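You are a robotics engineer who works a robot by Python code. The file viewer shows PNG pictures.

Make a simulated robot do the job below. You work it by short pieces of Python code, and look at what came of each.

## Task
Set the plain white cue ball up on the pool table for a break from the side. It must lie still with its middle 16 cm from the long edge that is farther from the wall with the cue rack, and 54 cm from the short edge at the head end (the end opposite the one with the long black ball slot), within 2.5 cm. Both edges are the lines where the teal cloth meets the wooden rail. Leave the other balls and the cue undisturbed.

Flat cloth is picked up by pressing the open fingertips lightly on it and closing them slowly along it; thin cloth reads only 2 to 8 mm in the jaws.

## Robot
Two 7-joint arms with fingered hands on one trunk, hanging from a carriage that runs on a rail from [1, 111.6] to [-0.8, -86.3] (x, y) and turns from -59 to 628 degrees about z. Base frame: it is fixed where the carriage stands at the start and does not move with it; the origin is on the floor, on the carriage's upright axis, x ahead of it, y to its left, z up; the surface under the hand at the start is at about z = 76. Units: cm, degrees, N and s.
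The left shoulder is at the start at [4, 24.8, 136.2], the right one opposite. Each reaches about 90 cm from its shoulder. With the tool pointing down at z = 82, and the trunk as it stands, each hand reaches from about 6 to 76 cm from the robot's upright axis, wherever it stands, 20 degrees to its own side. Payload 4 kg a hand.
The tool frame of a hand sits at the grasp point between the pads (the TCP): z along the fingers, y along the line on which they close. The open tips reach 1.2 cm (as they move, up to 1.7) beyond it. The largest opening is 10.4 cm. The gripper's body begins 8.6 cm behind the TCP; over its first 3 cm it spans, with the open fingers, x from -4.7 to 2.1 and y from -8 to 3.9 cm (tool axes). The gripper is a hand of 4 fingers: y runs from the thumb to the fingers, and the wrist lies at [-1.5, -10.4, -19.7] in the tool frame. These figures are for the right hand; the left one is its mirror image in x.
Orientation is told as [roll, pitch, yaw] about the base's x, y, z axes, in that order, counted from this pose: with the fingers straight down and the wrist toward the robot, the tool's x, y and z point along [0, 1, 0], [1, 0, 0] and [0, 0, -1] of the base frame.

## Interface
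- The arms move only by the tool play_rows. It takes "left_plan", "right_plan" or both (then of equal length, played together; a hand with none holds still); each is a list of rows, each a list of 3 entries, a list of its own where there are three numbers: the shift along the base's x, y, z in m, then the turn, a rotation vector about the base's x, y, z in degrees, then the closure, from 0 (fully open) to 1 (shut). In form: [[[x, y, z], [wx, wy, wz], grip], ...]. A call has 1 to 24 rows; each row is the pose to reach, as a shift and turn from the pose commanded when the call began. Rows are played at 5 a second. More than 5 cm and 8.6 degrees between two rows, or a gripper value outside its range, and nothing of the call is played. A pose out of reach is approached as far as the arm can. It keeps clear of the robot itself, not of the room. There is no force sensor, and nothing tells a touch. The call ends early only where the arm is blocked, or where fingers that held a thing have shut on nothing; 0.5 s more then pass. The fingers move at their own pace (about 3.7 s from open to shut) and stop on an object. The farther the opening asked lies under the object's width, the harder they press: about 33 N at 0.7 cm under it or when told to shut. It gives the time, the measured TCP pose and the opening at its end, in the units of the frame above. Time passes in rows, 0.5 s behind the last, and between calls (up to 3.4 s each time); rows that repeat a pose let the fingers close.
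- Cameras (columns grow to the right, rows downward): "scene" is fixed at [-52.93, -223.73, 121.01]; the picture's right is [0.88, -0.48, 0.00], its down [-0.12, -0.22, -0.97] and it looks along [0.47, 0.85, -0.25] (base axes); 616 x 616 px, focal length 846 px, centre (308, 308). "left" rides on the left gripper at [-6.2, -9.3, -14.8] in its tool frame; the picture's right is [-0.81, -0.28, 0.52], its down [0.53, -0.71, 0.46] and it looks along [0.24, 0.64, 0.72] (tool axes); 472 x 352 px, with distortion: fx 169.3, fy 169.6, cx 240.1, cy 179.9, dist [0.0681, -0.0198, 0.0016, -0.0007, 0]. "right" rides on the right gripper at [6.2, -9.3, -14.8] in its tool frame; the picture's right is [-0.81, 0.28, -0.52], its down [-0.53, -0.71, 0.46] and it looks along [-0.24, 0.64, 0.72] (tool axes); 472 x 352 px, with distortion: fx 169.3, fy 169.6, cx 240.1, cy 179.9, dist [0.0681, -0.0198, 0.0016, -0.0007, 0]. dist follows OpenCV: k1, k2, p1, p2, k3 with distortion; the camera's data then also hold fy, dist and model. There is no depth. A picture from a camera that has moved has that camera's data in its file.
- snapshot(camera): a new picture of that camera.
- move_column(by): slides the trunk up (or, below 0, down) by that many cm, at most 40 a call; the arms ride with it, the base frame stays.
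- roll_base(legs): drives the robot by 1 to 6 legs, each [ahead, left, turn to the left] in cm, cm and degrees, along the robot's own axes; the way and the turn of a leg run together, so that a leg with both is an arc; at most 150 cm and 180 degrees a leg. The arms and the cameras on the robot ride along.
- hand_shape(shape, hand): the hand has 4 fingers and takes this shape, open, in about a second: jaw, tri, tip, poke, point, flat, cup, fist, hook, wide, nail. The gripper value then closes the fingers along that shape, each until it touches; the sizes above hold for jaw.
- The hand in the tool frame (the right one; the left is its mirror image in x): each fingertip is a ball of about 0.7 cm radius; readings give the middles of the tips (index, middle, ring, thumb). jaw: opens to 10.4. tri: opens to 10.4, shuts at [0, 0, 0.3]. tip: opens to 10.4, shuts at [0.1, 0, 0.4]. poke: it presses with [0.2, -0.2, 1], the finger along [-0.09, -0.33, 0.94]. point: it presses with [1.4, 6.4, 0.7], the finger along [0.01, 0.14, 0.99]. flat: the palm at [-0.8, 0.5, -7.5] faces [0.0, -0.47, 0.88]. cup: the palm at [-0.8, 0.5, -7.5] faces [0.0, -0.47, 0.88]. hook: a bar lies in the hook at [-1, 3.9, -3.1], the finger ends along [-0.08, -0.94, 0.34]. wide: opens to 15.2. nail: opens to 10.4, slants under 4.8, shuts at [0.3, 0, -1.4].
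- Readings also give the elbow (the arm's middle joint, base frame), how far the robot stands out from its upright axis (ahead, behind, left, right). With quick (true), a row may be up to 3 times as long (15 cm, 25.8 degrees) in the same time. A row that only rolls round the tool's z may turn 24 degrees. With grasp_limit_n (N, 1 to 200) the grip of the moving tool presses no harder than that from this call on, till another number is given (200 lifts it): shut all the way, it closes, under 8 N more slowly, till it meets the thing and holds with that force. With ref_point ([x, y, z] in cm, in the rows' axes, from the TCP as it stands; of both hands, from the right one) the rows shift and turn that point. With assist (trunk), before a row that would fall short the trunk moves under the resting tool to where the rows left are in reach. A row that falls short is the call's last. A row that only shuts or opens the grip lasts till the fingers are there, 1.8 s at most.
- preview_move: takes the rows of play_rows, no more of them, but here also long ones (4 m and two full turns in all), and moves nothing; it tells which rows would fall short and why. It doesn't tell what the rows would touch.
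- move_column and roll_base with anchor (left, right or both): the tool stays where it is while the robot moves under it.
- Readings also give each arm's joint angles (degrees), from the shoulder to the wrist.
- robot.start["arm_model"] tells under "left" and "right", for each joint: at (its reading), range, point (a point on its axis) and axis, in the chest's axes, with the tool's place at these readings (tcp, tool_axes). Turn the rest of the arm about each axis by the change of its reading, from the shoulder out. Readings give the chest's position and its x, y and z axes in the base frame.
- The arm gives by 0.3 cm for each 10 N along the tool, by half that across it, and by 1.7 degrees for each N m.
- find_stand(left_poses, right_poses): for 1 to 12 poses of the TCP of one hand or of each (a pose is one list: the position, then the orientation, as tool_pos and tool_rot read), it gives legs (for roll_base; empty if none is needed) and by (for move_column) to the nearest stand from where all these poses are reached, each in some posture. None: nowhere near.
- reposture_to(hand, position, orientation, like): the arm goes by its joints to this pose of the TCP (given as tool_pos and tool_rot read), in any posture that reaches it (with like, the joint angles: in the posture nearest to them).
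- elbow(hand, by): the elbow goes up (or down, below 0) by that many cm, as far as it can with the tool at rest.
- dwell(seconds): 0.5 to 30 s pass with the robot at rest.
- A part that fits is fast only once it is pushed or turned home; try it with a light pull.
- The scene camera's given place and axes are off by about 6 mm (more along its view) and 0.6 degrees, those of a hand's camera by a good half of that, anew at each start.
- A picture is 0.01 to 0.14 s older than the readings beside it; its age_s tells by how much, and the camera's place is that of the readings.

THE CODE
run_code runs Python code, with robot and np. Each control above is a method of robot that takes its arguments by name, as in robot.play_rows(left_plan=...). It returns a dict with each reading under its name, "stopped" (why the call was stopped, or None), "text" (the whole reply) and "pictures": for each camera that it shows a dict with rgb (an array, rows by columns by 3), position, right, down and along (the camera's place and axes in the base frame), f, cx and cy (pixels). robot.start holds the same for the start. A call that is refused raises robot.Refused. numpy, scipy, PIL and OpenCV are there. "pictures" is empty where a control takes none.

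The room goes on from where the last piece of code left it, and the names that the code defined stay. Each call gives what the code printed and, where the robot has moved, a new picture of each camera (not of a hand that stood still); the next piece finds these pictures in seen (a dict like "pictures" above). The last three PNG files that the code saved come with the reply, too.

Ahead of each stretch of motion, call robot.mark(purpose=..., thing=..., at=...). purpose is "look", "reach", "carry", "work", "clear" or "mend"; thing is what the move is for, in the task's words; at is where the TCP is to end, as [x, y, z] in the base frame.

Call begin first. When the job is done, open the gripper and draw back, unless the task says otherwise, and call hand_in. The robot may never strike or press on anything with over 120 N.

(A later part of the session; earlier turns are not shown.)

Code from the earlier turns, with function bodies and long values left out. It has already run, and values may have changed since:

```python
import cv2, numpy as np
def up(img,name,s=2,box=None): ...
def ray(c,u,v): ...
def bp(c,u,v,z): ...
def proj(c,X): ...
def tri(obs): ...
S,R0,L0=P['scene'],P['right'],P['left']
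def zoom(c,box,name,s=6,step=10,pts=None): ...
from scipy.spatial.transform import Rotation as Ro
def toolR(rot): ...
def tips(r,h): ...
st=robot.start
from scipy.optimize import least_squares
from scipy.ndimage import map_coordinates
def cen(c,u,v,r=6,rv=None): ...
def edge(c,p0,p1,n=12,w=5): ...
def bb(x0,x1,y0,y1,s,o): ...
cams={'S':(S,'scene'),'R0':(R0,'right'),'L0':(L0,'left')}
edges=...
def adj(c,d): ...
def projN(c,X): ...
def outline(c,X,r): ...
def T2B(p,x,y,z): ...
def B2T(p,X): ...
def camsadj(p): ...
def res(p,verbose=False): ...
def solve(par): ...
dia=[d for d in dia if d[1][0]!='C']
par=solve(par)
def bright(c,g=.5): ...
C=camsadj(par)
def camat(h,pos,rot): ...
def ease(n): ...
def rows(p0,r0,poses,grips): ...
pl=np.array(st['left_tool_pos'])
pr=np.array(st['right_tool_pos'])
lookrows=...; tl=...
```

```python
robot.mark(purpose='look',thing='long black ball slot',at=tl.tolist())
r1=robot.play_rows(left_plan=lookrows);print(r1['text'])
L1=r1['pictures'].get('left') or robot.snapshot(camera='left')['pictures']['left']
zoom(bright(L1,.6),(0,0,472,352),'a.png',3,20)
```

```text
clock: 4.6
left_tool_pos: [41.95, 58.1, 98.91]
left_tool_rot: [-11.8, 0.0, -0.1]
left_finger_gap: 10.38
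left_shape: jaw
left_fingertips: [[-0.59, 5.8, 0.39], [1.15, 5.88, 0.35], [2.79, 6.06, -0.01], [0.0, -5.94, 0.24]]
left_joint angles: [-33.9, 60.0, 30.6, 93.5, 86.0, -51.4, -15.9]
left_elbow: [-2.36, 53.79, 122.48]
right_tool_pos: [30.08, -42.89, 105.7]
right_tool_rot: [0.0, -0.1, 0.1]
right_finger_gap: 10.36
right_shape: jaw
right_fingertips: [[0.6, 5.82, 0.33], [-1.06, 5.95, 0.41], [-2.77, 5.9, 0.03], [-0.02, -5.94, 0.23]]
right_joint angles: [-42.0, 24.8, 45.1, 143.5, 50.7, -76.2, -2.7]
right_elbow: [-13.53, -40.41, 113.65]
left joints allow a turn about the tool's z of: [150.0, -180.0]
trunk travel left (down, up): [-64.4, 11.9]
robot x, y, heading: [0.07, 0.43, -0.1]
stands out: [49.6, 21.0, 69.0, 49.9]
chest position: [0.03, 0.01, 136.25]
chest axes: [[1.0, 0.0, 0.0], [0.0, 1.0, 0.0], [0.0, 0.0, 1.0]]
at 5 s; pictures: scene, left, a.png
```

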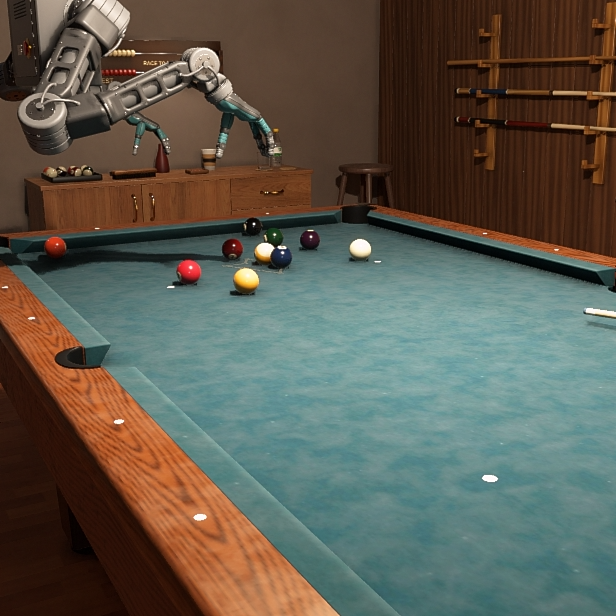

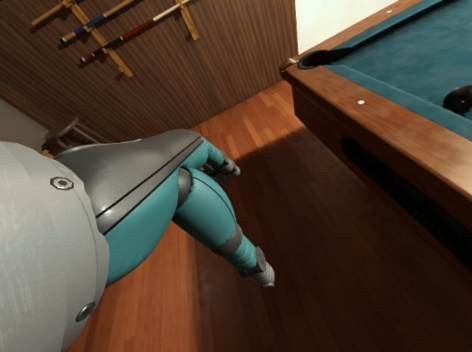

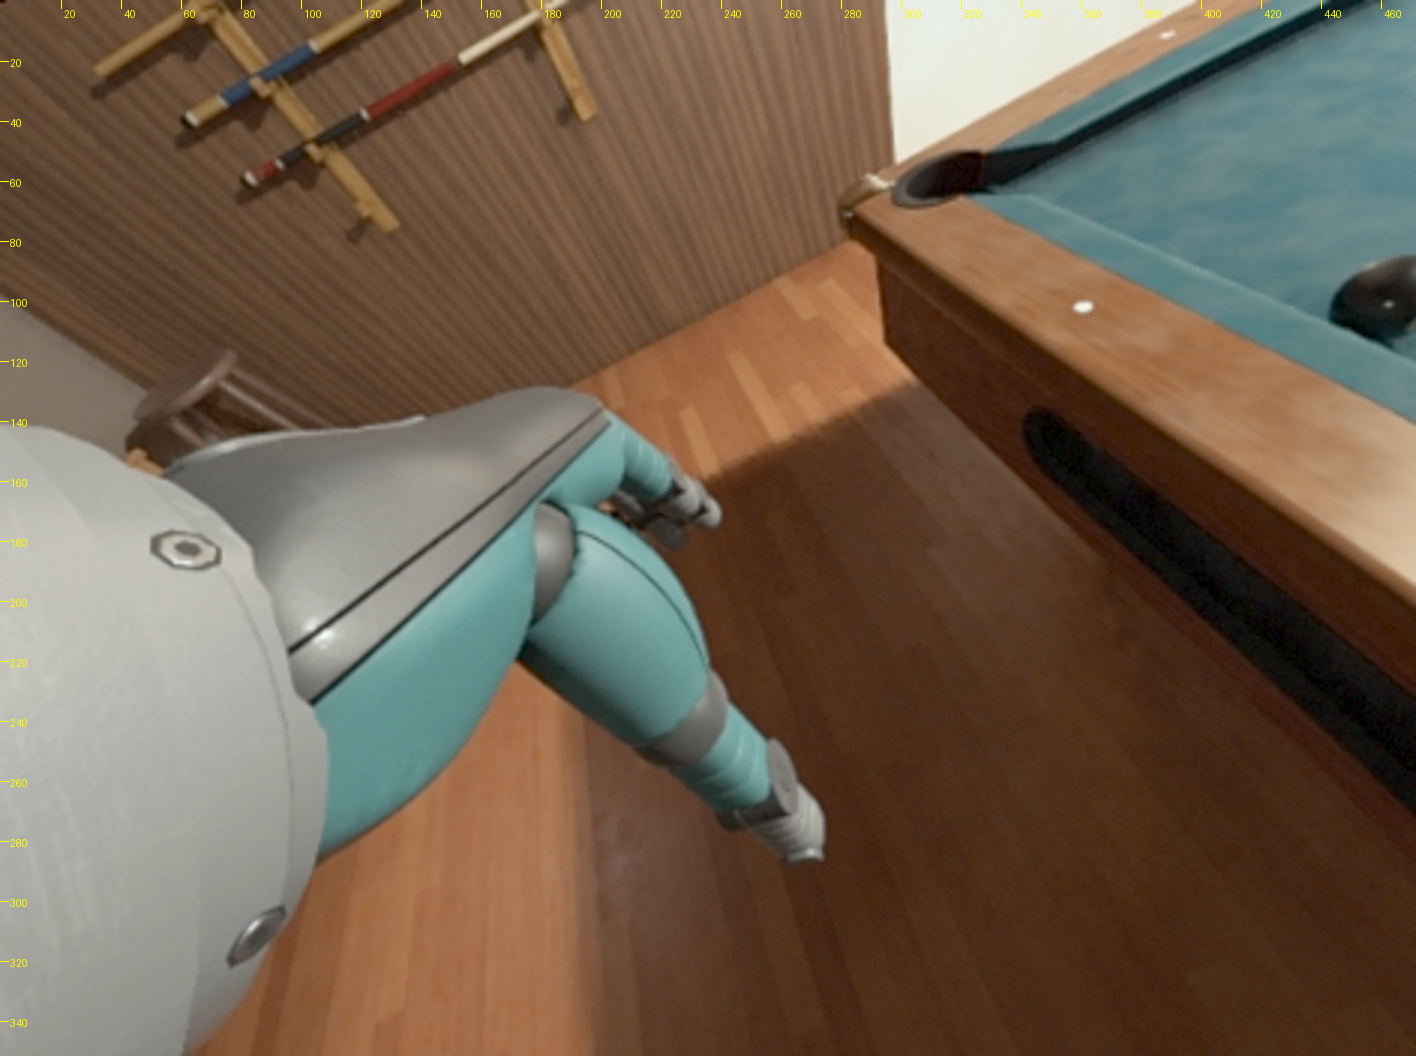

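```python
cams['L1']=(L1,'left')
dia+= [('L1',('S',1,1),cen(L1,360.7,101.8,5)),('L1',('L',1,3),cen(L1,388.5,11,3,2))]
edges+=[('L1','y+',edge(L1,(328,67),(466,137),12,4)),('L1','x+',edge(L1,(335,46),(420,3),10,3))]
for k in('L0','L1','R0'): par['e_'+k]=np.zeros(6)
par=solve(par)
W=np.r_[par['b_white'],par['zc']+par['r']]
robot.mark(purpose='reach',thing='white cue ball',at=W.tolist())
r2=robot.hand_shape(shape='tri',hand='right');print(r2['right_fingertips'],r2['right_tool_pos'],r2['right_tool_rot'])
pr=np.array(r2['right_tool_pos']);pre=W+[0,0,8.]
def bez(P_,t):
    P_=[np.array(p,float) for p in P_]
    while len(P_)>1: P_=[a*(1-t)+b*t for a,b in zip(P_[:-1],P_[1:])]
    return P_[0]
rr=rows(pr,[0,0,0],[(bez([pr,pre+[-3,0,14],pre],e),(0,0,0)) for e in ease(16)],[0]*16)
t=robot.preview_move(right_plan=rr)['text'];print(t)
if t.startswith('every'):
    r3=robot.play_rows(right_plan=rr);print(r3['text'])
    R1=r3['pictures']['right'];S1=r3['pictures']['scene']
    c=adj(R1,par['right'])
    zoom(R1,(160,120,320,300),'a.png',6,10,pts=list(outline(c,W,2.85)[::3])+[proj(c,t) for t in tips(r3,'right')])
    c=adj(S1,par['scene'])
    zoom(S1,(300,160,420,280),'b.png',8,10,pts=list(outline(c,W,2.85)[::3])+[proj(c,t) for t in tips(r3,'right')])
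```

```text
scene [ 0.1  -0.35 -0.21 -0.57  0.05  0.39] +- [0.4  0.2  0.7  0.03 0.1  0.04]
right [-0.08  0.14 -0.43 -0.13 -0.03  0.12] +- [0.2  0.2  0.24 0.16 0.16 0.15]
left [ 0.08  0.12  0.77  0.   -0.1   0.03] +- [0.21 0.17 0.24 0.12 0.18 0.14]
T [ 39.11 -97.55  -0.6 ] +- [0.22 0.32 0.11]
zc [76.02] +- [0.18]
zr [80.01] +- [0.17]
s [27.92] +- [0.09]
a [64.47] +- [0.21]
b [120.2] +- [0.34]
hw [60.47] +- [0.2]
hl [115.94] +- [0.34]
r [2.83] +- [0.01]
b_white [ 64.72 -39.51] +- [0.23 0.24]
b_purple [ 60.55 -19.99] +- [0.22 0.23]
b_green [ 53.29 -11.54] +- [0.21 0.24]
b_maroon [ 36.41 -21.08] +- [0.19 0.21]
b_black [56.62  9.  ] +- [0.25 0.3 ]
b_nine [ 40.94 -31.44] +- [0.19 0.22]
b_blue [ 42.73 -36.93] +- [0.2  0.23]
b_yellow [ 23.7  -56.91] +- [0.2  0.27]
b_red [ 16.03 -41.73] +- [0.25 0.48]
b_orange [-3.81  5.21] +- [0.27 0.64]
n_A [ 48.51 -27.17] +- [0.2  0.22]
n_B [ 31.43 -27.07] +- [0.19 0.21]
n_C [ 34.25 -32.01] +- [0.19 0.21]
n_F [ 37.12 -27.11] +- [0.19 0.21]
e_L0 [ 0.01  0.    0.05 -0.02 -0.03 -0.02] +- [0.11 0.1  0.12 0.09 0.09 0.09]
e_L1 [ 0.01  0.02 -0.01  0.02  0.02  0.02] +- [0.12 0.11 0.12 0.09 0.09 0.09]
e_R0 [-0.02  0.03 -0.03 -0.01 -0.    0.01] +- [0.12 0.12 0.12 0.1  0.1  0.1 ]
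cost 33.61622532156561 298
[[0.87, 5.85, 0.28], [-0.88, 5.84, 0.42], [-2.51, -0.7, -5.01], [-0.02, -5.94, 0.23]] [30.08, -42.89, 105.7] [0.0, -0.1, 0.1]
every row is in reach
right fingertips at the last pose, as now bent (base frame): [[70.4, -38.7, 86.6], [70.5, -40.4, 86.5], [63.9, -42.0, 91.9], [58.7, -39.5, 86.7]]
clock: 9.1
left_tool_pos: [41.95, 58.08, 98.89]
left_tool_rot: [-11.7, 0.1, -0.1]
left_finger_gap: 10.38
left_shape: jaw
left_fingertips: [[-0.59, 5.8, 0.39], [1.15, 5.88, 0.35], [2.79, 6.06, -0.01], [0.0, -5.94, 0.24]]
left_joint angles: [-34.0, 60.1, 30.6, 93.6, 85.8, -51.4, -15.8]
left_elbow: [-2.36, 53.79, 122.48]
right_tool_pos: [64.69, -39.34, 86.9]
right_tool_rot: [0.0, -0.1, 0.1]
right_finger_gap: 10.22
right_shape: tri
right_fingertips: [[0.87, 5.85, 0.28], [-0.88, 5.84, 0.42], [-2.53, -0.65, -5.56], [0.02, -6.0, 0.25]]
right_joint angles: [25.3, 26.2, -11.8, 64.6, 29.7, -50.5, -1.8]
right_elbow: [19.61, -38.5, 111.02]
right joints allow a turn about the tool's z of: [100.0, -50.0]
trunk travel left (down, up): [-64.4, 11.9]
robot x, y, heading: [0.07, 0.43, -0.1]
stands out: [72.3, 9.4, 68.9, 46.4]
chest position: [0.03, 0.01, 136.25]
chest axes: [[1.0, 0.0, 0.0], [0.0, 1.0, 0.0], [0.0, 0.0, 1.0]]
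Traceback (most recent call last):
  File "code10", line 18, in <module>
    R1=r3['pictures']['right'];S1=r3['pictures']['scene']
       ~~~~~~~~~~~~~~^^^^^^^^^
KeyError: 'right'
at 9 s; pictures: scene, right
```

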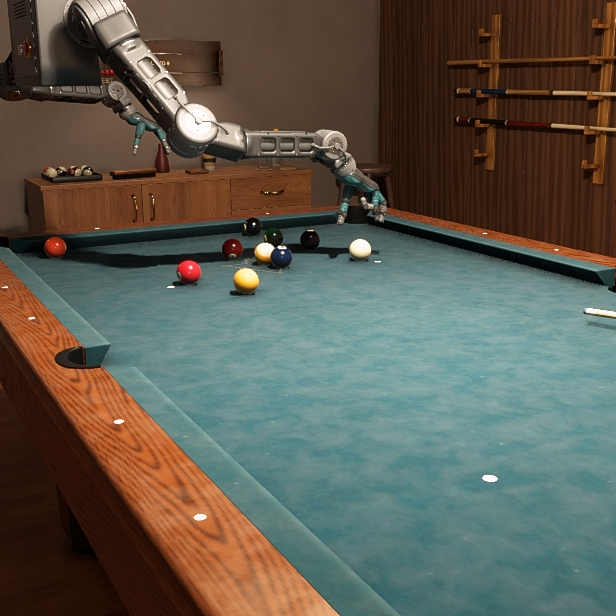

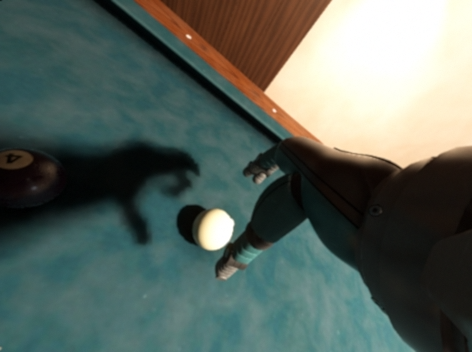

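```python
R1=seen['right'];S1=seen['scene']
c=adj(R1,par['right'])
zoom(R1,(160,120,320,300),'a.png',6,10,pts=list(outline(c,W,2.85)[::3])+[proj(c,t) for t in tips(r3,'right')])
for j in(3,2):print(proj(c,T2B(par,par['a'][0],j*par['s'][0],par['zr'][0])))
print(cen(R1,188.5,36.5,3),cen(R1,274.5,110.5,3))
c=adj(S1,par['scene'])
zoom(S1,(300,160,420,280),'b.png',8,10,pts=list(outline(c,W,2.85)[::3])+[proj(c,t) for t in tips(r3,'right')])
```

```text
[188.05  36.34]
[273.87 110.22]
[188.27  36.26] [273.94 110.19]
at 9 s; pictures: a.png, b.png
```

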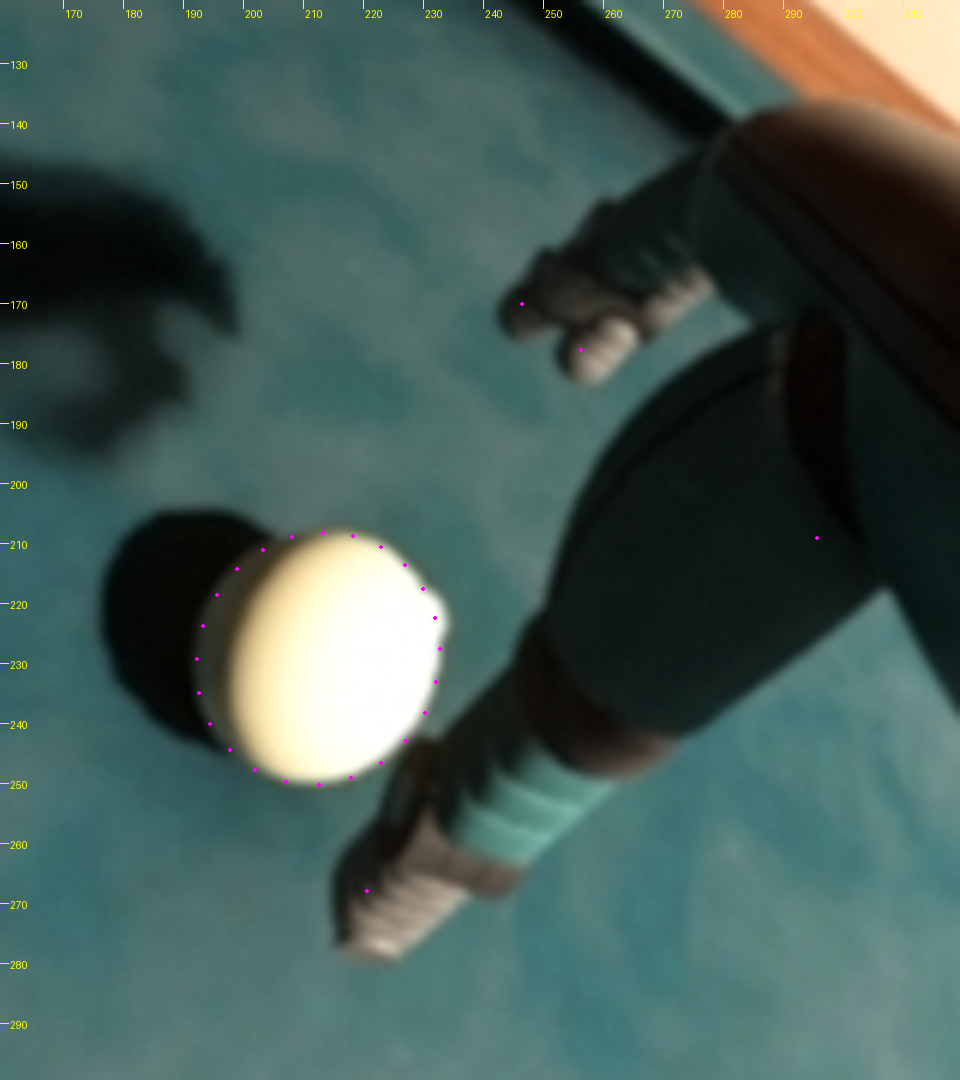

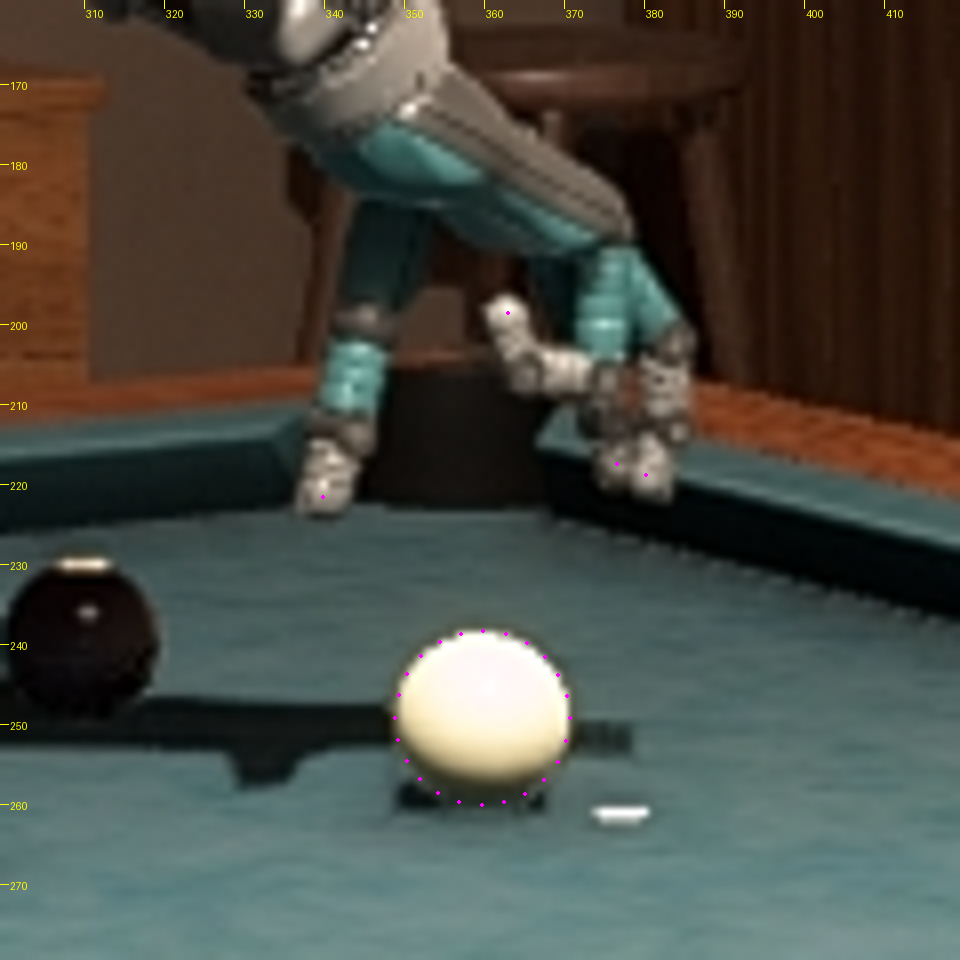

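```python
d=np.array([0.07,-0.08,-7.95])/100
plan=[[(d*e).tolist(),[0,0,0],float(0.25*e)] for e in ease(7)]+[[d.tolist(),[0,0,0],1.0]]
r4=robot.play_rows(right_plan=plan,grasp_limit_n=9);print(r4['text'])
def snap(n): return robot.snapshot(camera=n)['pictures'][n]
R2=snap('right');S2=snap('scene')
c=adj(R2,par['right'])
zoom(R2,(160,120,320,300),'a.png',6,10,pts=list(outline(c,W,2.85)[::3])+[proj(c,t) for t in tips(r4,'right')])
c=adj(S2,par['scene'])
zoom(S2,(300,160,420,280),'b.png',8,10,pts=list(outline(c,W,2.85)[::3])+[proj(c,t) for t in tips(r4,'right')])
```

```text
clock: 12.6
left_tool_pos: [41.95, 58.08, 98.89]
left_tool_rot: [-11.7, 0.1, -0.1]
left_finger_gap: 10.38
left_shape: jaw
left_fingertips: [[-0.59, 5.8, 0.39], [1.15, 5.88, 0.35], [2.79, 6.06, -0.01], [0.0, -5.94, 0.24]]
left_joint angles: [-34.0, 60.0, 30.6, 93.6, 85.8, -51.4, -15.8]
left_elbow: [-2.36, 53.79, 122.48]
right_tool_pos: [64.58, -39.52, 78.87]
right_tool_rot: [0.0, -0.1, 0.1]
right_finger_gap: 3.53
right_shape: tri
right_fingertips: [[0.86, 2.46, 0.37], [-0.89, 2.29, 0.4], [-2.48, -0.77, -5.59], [-0.04, -2.49, 0.27]]
right_joint angles: [29.4, 21.6, -13.5, 45.5, 32.6, -37.0, -9.9]
right_elbow: [21.51, -35.9, 111.29]
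right joints allow a turn about the tool's z of: [70.0, -20.0]
trunk travel left (down, up): [-64.4, 11.9]
robot x, y, heading: [0.07, 0.43, -0.1]
stands out: [70.6, 9.4, 68.9, 45.4]
chest position: [0.03, 0.01, 136.25]
chest axes: [[1.0, 0.0, 0.0], [0.0, 1.0, 0.0], [0.0, 0.0, 1.0]]
stopped in row 8 (right hand): the held thing left the tool; the commanded pose is now the measured one
at 13 s; pictures: scene, right, a.png, b.png
```

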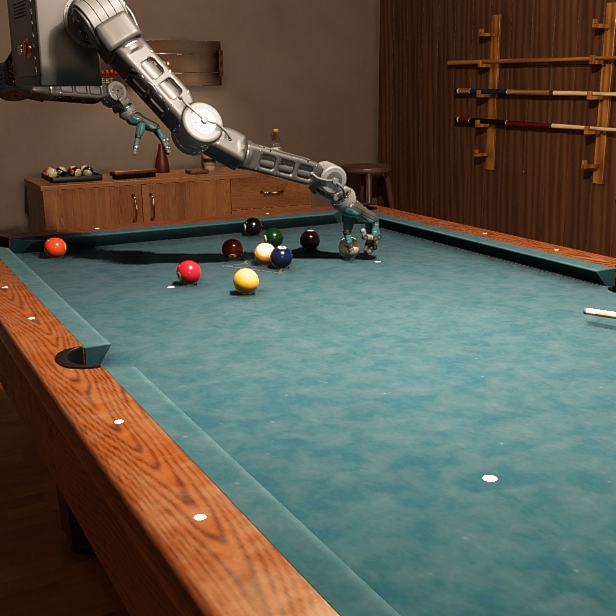

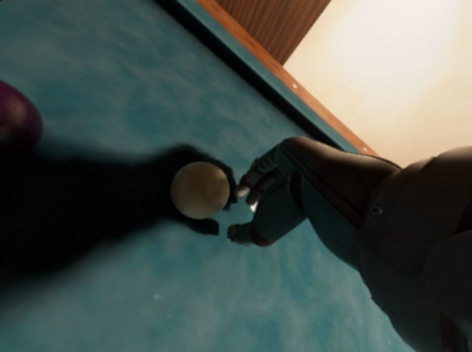

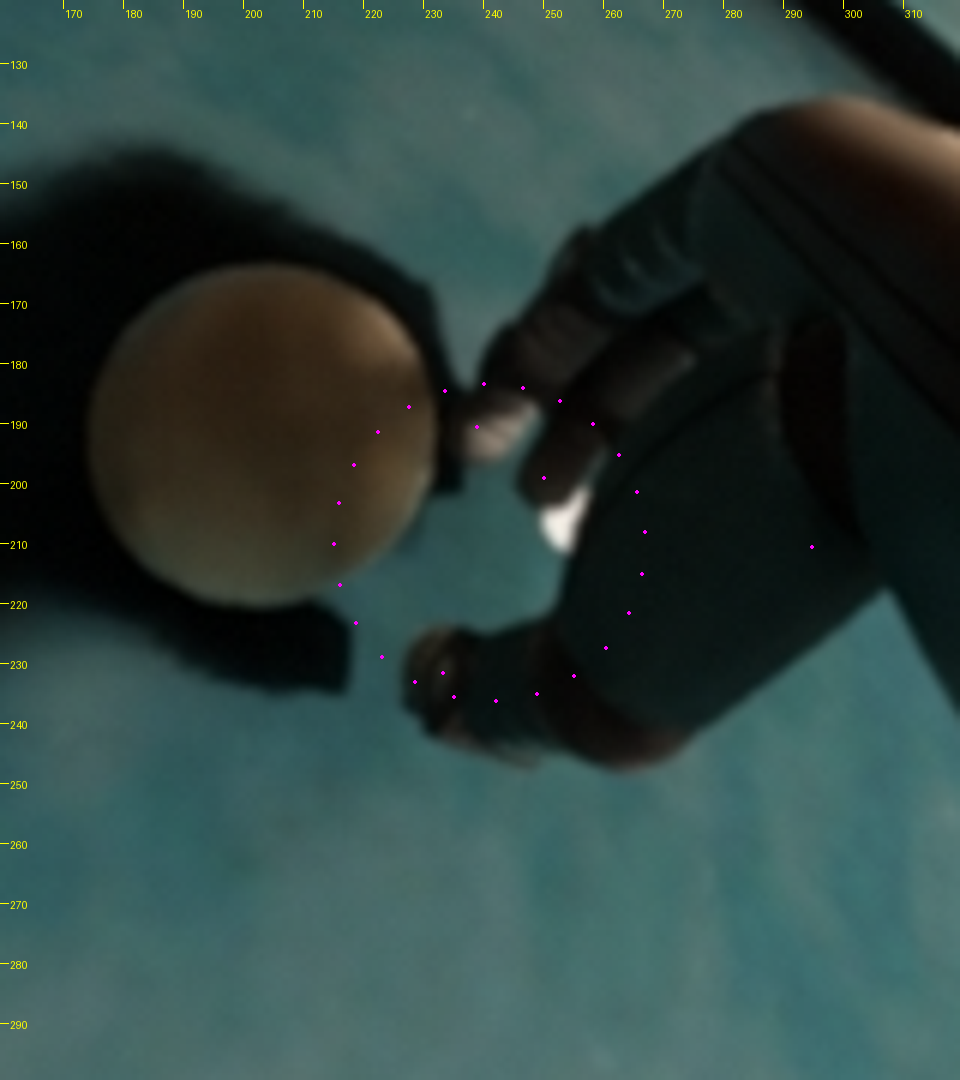

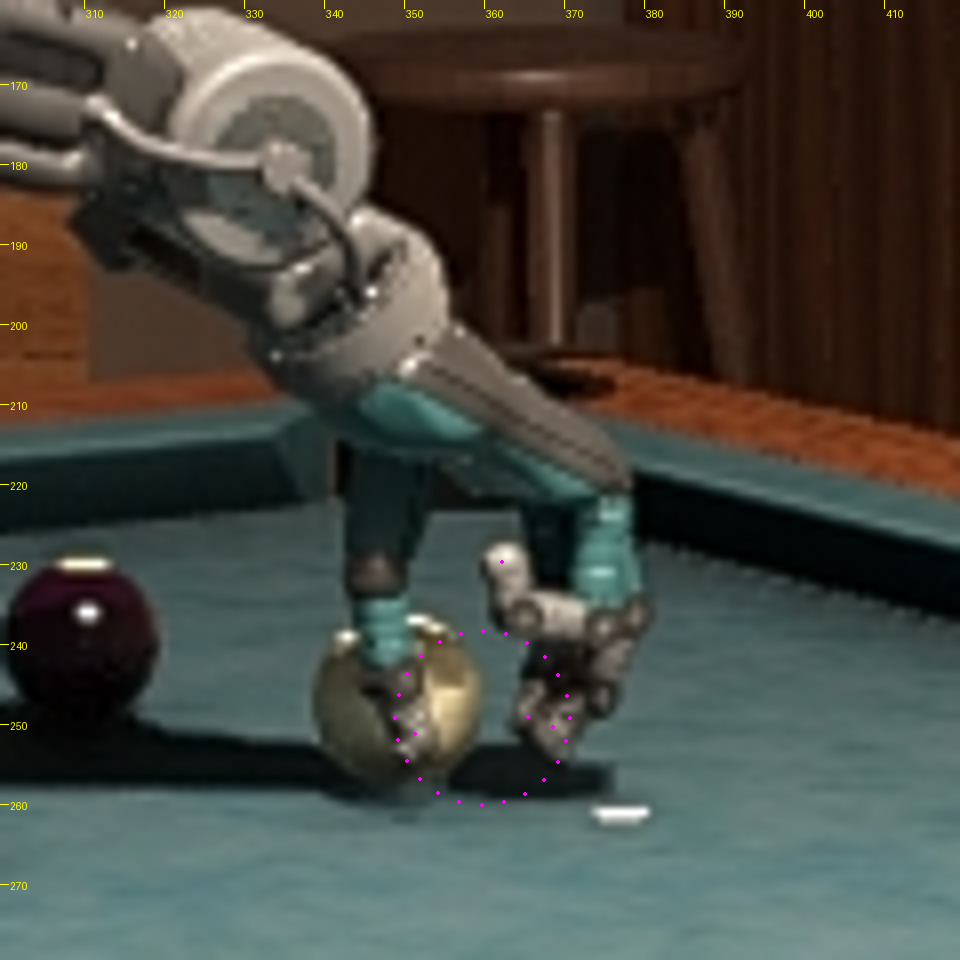

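```python
R3=snap('right');q=robot.snapshot(camera='scene');S3=q['pictures']['scene'];print(q['text'])
zoom(bright(R3,.6),(0,0,472,352),'a.png',3,20)
c=adj(S3,par['scene'])
pts=np.concatenate([outline(c,np.r_[par[k],par['zc']+par['r']],2.85)[::4] for k in par if k.startswith('b_')])
zoom(S3,(160,190,400,310),'b.png',6,10,pts=pts)
```

```text
taken
at 14 s; pictures: a.png, b.png
```

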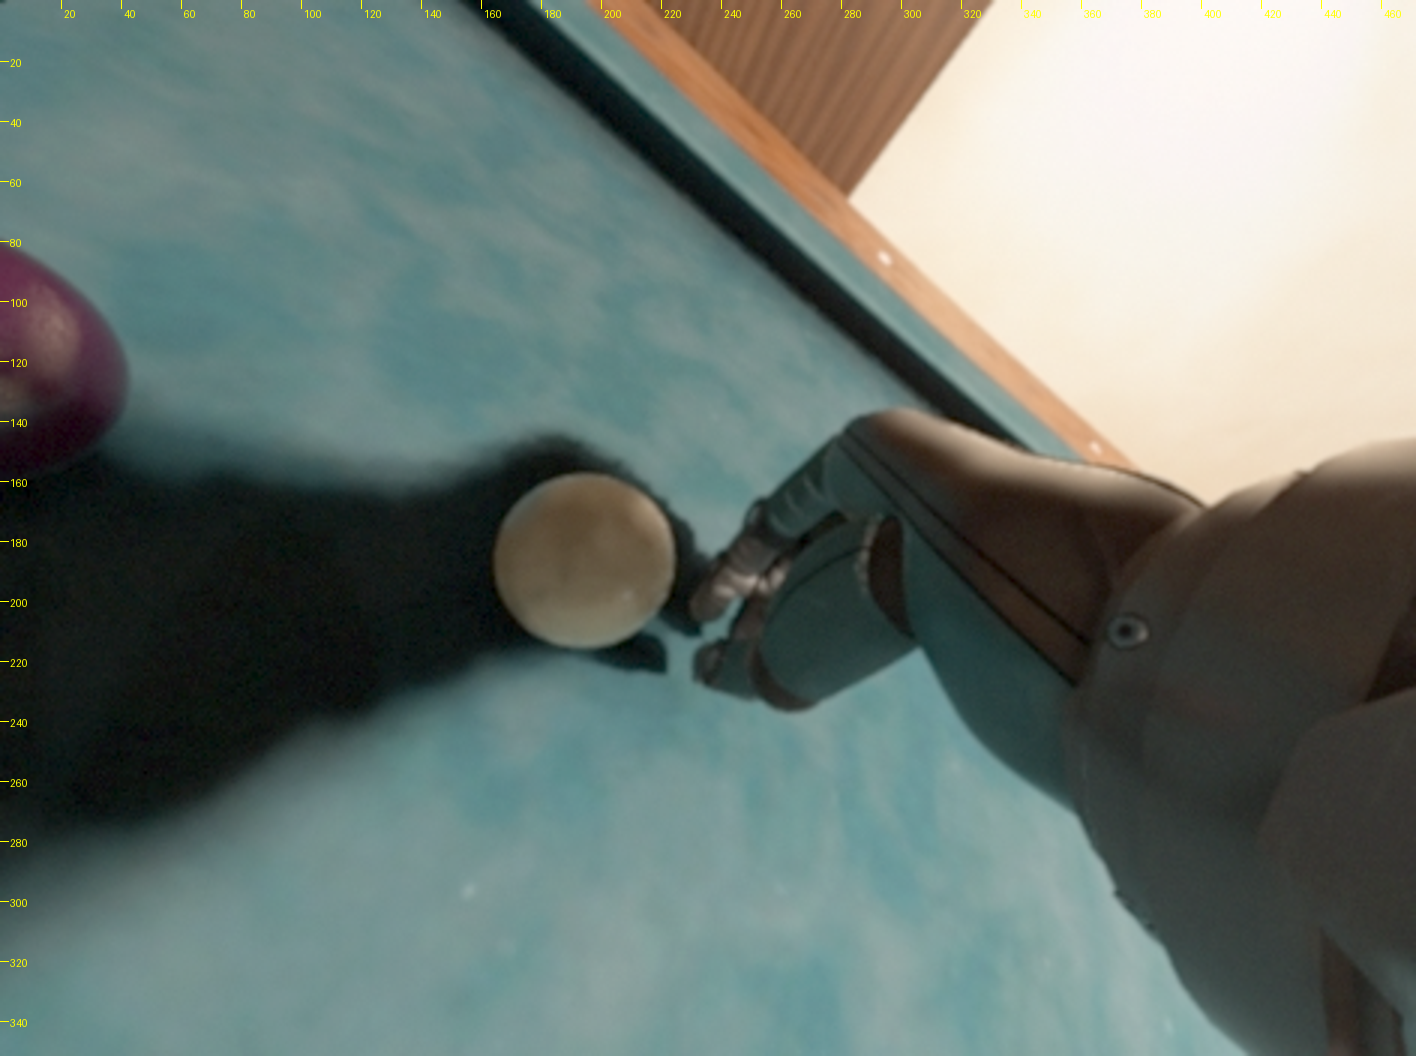

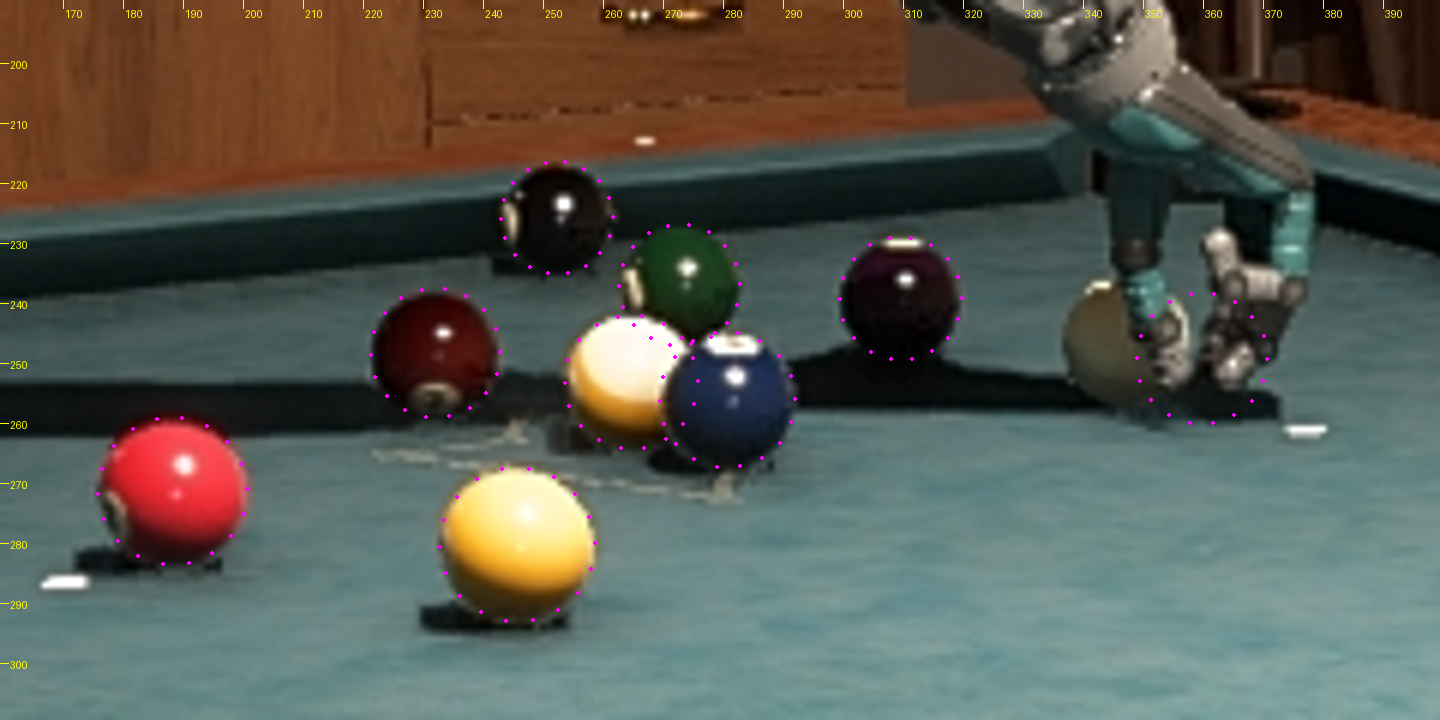

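```python
def ballpts(c,X,w=5,r=2.85,minstep=6):
    im=np.asarray(c['rgb']).astype(float);f=cv2.GaussianBlur(im[...,0],(0,0),.6)
    o=outline(c,np.array(X,float),r);m=o.mean(0);out=[]
    for p in o:
        n=(p-m)/np.linalg.norm(p-m);s=np.arange(-w,w+.01,.2)
        v=map_coordinates(f,[p[1]+s*n[1],p[0]+s*n[0]],order=3,mode='nearest');g=v[:-5]-v[5:]
        i=np.argmax(g)
        if g[i]>minstep/2 and 0<i<len(g)-1: out.append(p+n*(s[i]+.5))
    return np.array(out)
def fitball(c,X,z=None,w=5,r=2.85):
    X=np.array(X,float)
    for ww in(w,2.5):
        pts=ballpts(c,X,ww,r);D=np.array([ray(c,*p) for p in pts])
        full=lambda x: np.r_[x[:2],z] if z else x
        def f(x):
            d=full(x)-c['position'];L=np.linalg.norm(d);return (np.arccos(np.clip(D@d/L,-1,1))-np.arcsin(r/L))*c['f']
        s=least_squares(f,X[:2] if z else X,loss='cauchy',f_scale=.4);X=full(s.x)
    return X,pts,np.median(np.abs(s.fun))
c1=adj(R1,par['right']);print('before',fitball(c1,W)[::2],fitball(c1,W,78.86)[::2])
c=adj(R3,par['right']);g=bp(c,194.5,186,78.86)
print(fitball(c,g)[::2]);W2,pts,e=fitball(c,g,78.86);print(W2,e,proj(adj(S3,par['scene']),W2))
print(R3['position'],R2['position'])
zoom(bright(R3,.6),(150,130,310,260),'a.png',8,10,pts=outline(c,W2,2.85)[::2])
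zoom(bright(R2,.5),(150,130,310,260),'b.png',8,10,pts=[proj(c,t) for t in tips(r4,'right')])
```

```text
before (array([ 64.69, -39.39,  79.04]), np.float64(0.11717997314799114)) (array([ 64.76, -39.44,  78.86]), np.float64(0.2180984751867272))
(array([ 64.17, -33.98,  79.01]), np.float64(0.01487662334476189))
[ 64.25 -33.99  78.86] 0.20013056646878796 [347.24 246.  ]
[ 55.25 -33.19  93.81] [ 55.25 -33.19  93.82]
at 14 s; pictures: a.png, b.png
```

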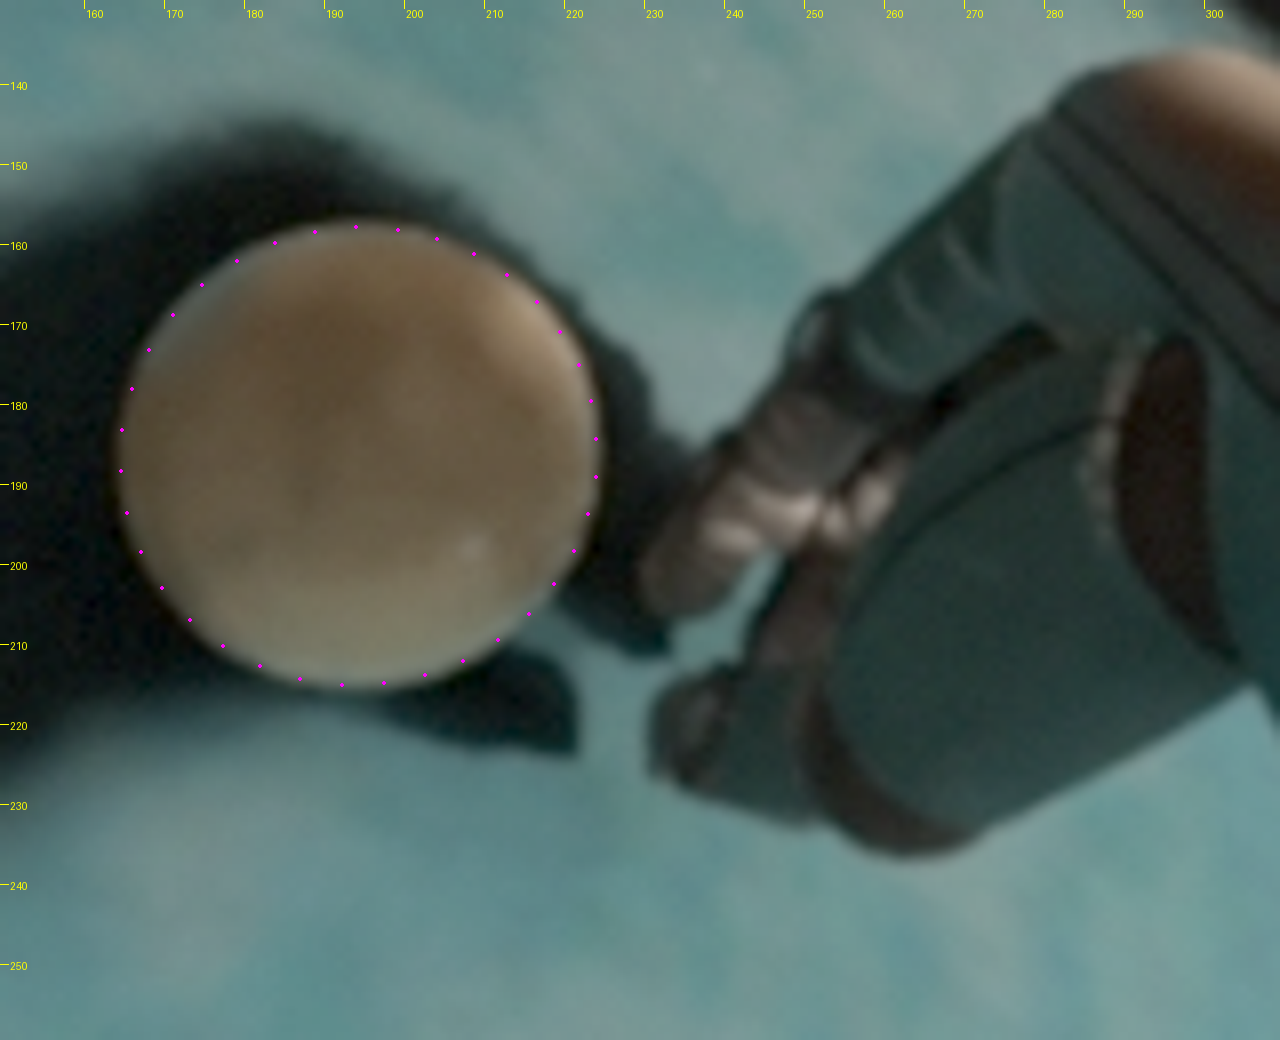

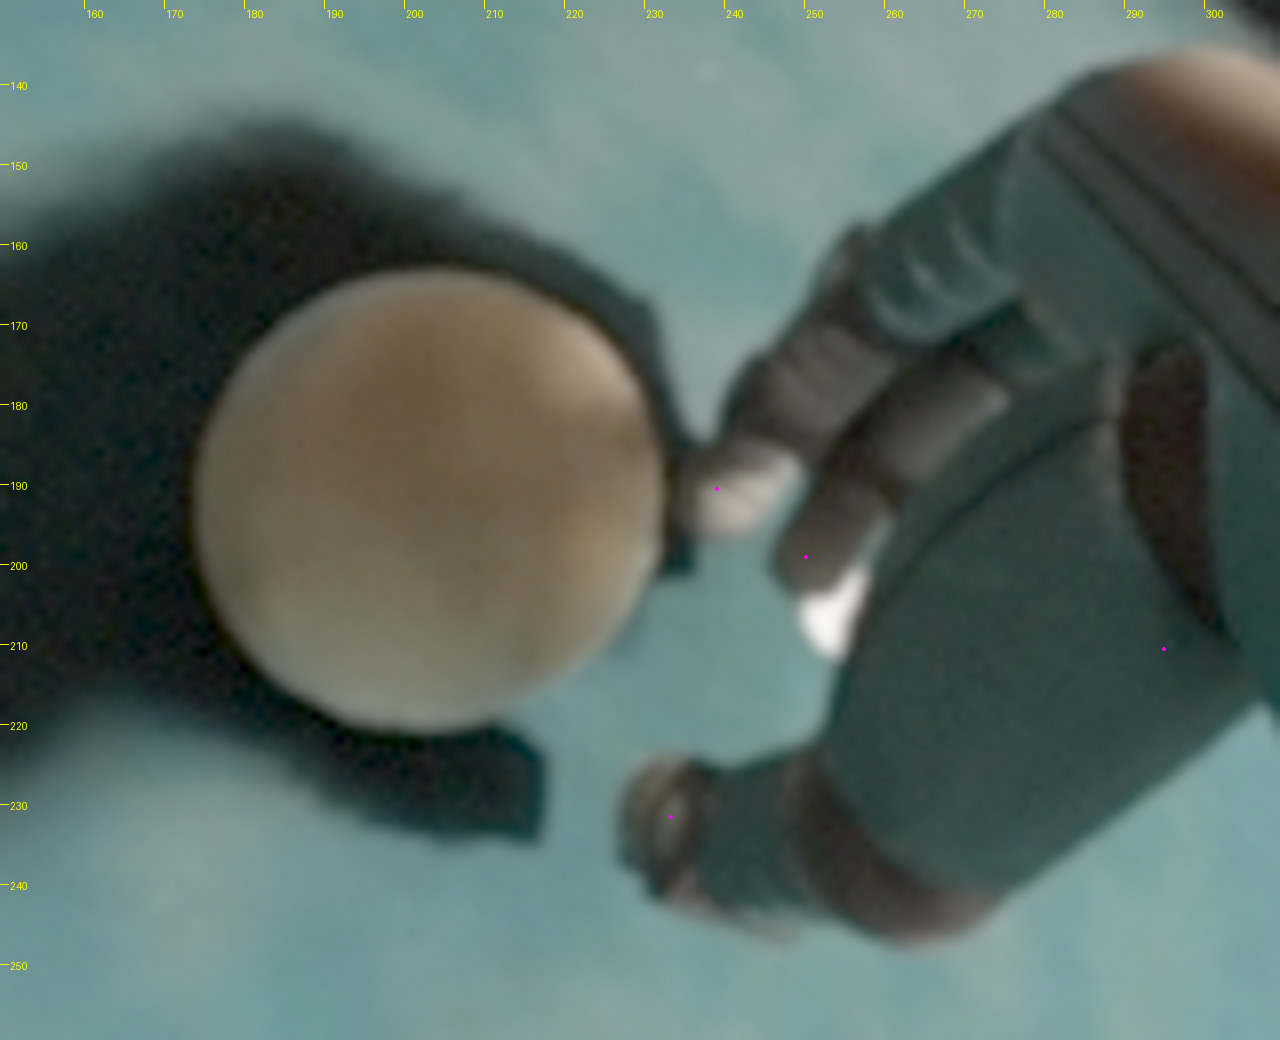

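```python
G=np.array([64.2,-33.2,78.92])
robot.mark(purpose='mend',thing='white cue ball',at=G.tolist())
r5=robot.hand_shape(shape='jaw',hand='right');print(r5['right_fingertips'],r5['right_finger_gap'],r5['right_tool_pos'],r5['stopped'])
Rx=snap('right');Wx=fitball(adj(Rx,par['right']),W2,78.95)[0];print(Wx)
if r5['right_finger_gap']>9 and np.linalg.norm(Wx-W2)<.4:
    d=(G-np.array(r5['right_tool_pos']))/100
    gs=[0,0,0,.05,.12,.2,.27,.33]
    r6=robot.play_rows(right_plan=[[(d*e).tolist(),[0,0,0],g] for e,g in zip(ease(8),gs)],grasp_limit_n=5);print(r6['text'])
```

```text
[[0.71, 5.14, 0.48], [-1.1, 5.72, 0.49], [-2.78, 5.42, 0.26], [0.01, -5.66, 0.24]] 9.7 [64.58, -39.52, 78.86] None
[ 64.21 -33.97  78.95]
clock: 17.0
left_tool_pos: [41.95, 58.08, 98.89]
left_tool_rot: [-11.7, 0.1, -0.1]
left_finger_gap: 10.38
left_shape: jaw
left_fingertips: [[-0.59, 5.8, 0.39], [1.15, 5.88, 0.35], [2.79, 6.06, -0.01], [0.0, -5.94, 0.24]]
left_joint angles: [-34.0, 60.1, 30.6, 93.6, 85.8, -51.4, -15.8]
left_elbow: [-2.36, 53.79, 122.48]
right_tool_pos: [64.31, -33.4, 78.84]
right_tool_rot: [0.0, -0.1, 0.1]
right_finger_gap: 6.93
right_shape: jaw
right_fingertips: [[0.63, 4.07, 0.42], [-1.07, 4.39, 0.43], [-2.71, 4.3, -0.02], [-0.01, -4.13, 0.3]]
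right_joint angles: [25.8, 17.8, -14.6, 53.3, 22.1, -39.7, 1.0]
right_elbow: [20.38, -33.97, 109.68]
right joints allow a turn about the tool's z of: [70.0, -40.0]
trunk travel left (down, up): [-64.4, 11.9]
robot x, y, heading: [0.07, 0.43, -0.1]
stands out: [71.4, 9.4, 68.9, 40.8]
chest position: [0.03, 0.01, 136.25]
chest axes: [[1.0, 0.0, 0.0], [0.0, 1.0, 0.0], [0.0, 0.0, 1.0]]
at 17 s; pictures: scene, right
```

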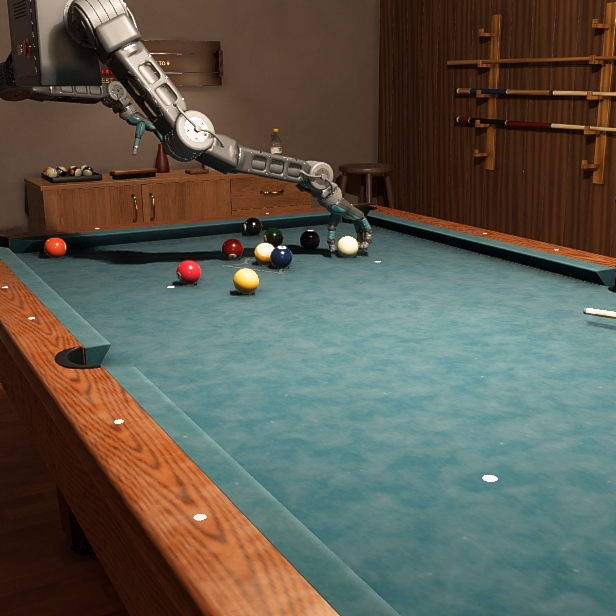

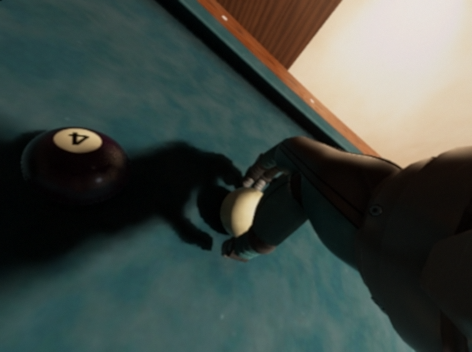

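```python
def inspect(r,X,box=(300,180,400,280),sc=9):
    Rr=snap('right');Ss=snap('scene');c=adj(Rr,par['right']);s=adj(Ss,par['scene'])
    zoom(bright(Rr,.6),(190,150,310,280),'a.png',8,10,pts=list(outline(c,X,2.85)[::3])+[proj(c,t) for t in tips(r,'right')])
    zoom(bright(Ss,.7),box,'b.png',sc,10,pts=list(outline(s,X,2.85)[::3])+[proj(s,t) for t in tips(r,'right')])
    return Rr,Ss
R4,S4=inspect(r6,Wx)
print((Wx-r6['right_tool_pos'])@toolR(r6['right_tool_rot']),np.linalg.norm(tips(r6,'right')-Wx,axis=1)-3.55, R4['position']-r6['right_tool_pos'],R3['position']-r5['right_tool_pos'])
```

```text
[-0.57 -0.1  -0.11] [0.82 1.   1.34 0.54] [-9.37  6.39 14.85] [-9.33  6.33 14.95]
at 17 s; pictures: a.png, b.png
```

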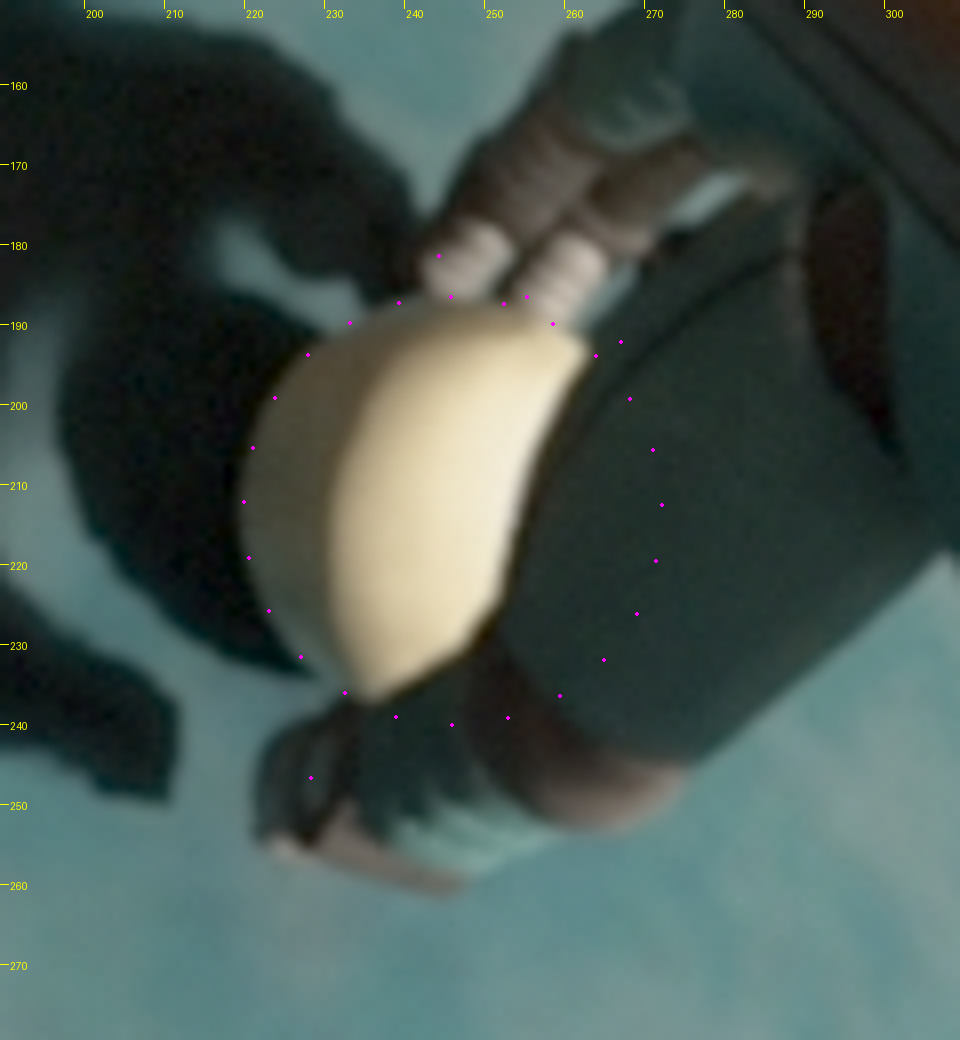

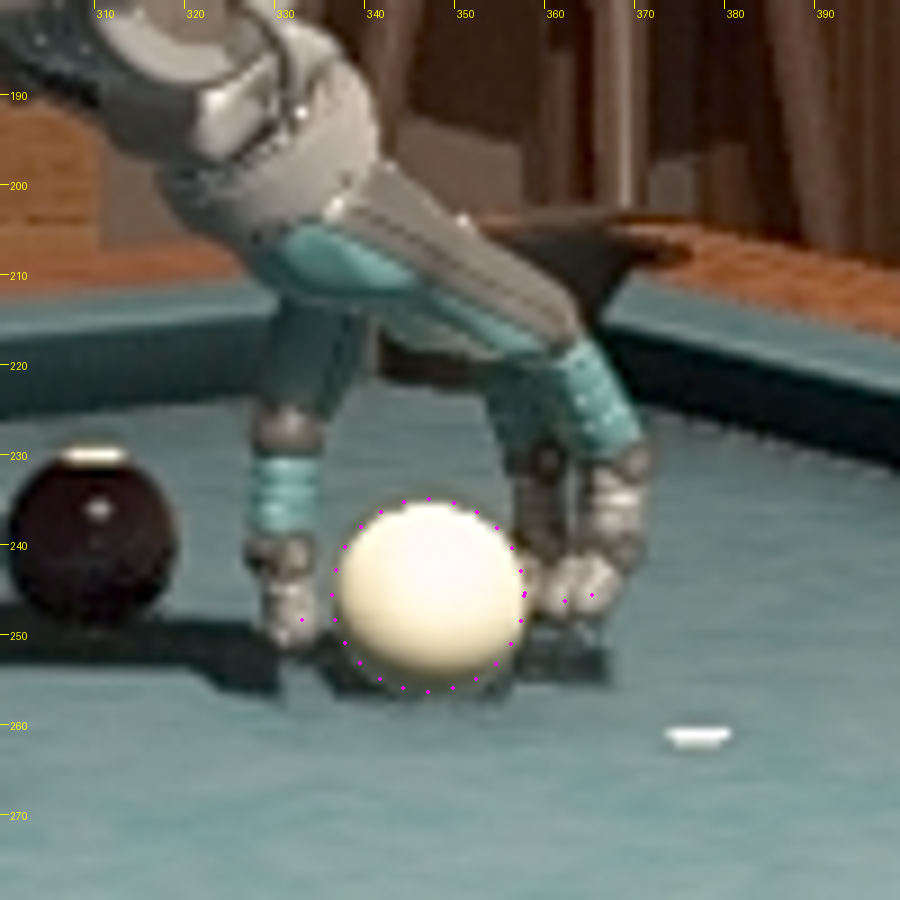

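```python
d=[-0.002,0.0015,0.001]
plan=[[d,[0,0,0],g] for g in (.37,.41,.445,.48,.515,.55,.6,.6)]
r7=robot.play_rows(right_plan=plan,grasp_limit_n=5);print(r7['text'])
R5,S5=inspect(r7,Wx)
```

```text
clock: 19.1
left_tool_pos: [41.95, 58.08, 98.89]
left_tool_rot: [-11.7, 0.1, -0.1]
left_finger_gap: 10.38
left_shape: jaw
left_fingertips: [[-0.59, 5.8, 0.39], [1.15, 5.88, 0.35], [2.79, 6.06, -0.01], [0.0, -5.94, 0.24]]
left_joint angles: [-34.0, 60.1, 30.6, 93.6, 85.8, -51.4, -15.8]
left_elbow: [-2.36, 53.79, 122.48]
right_tool_pos: [63.95, -33.12, 79.0]
right_tool_rot: [0.0, -0.1, 0.1]
right_finger_gap: 4.34
right_shape: jaw
right_fingertips: [[0.57, 2.83, 0.33], [-1.06, 2.85, 0.29], [-2.69, 2.84, -0.04], [-0.02, -2.84, 0.15]]
right_joint angles: [25.1, 17.8, -14.6, 54.5, 21.6, -40.2, 1.6]
right_elbow: [19.83, -33.8, 109.18]
right joints allow a turn about the tool's z of: [80.0, -40.0]
trunk travel left (down, up): [-64.4, 11.9]
robot x, y, heading: [0.07, 0.43, -0.1]
stands out: [70.5, 9.4, 68.9, 40.8]
chest position: [0.03, 0.01, 136.25]
chest axes: [[1.0, 0.0, 0.0], [0.0, 1.0, 0.0], [0.0, 0.0, 1.0]]
at 19 s; pictures: scene, right, a.png, b.png
```

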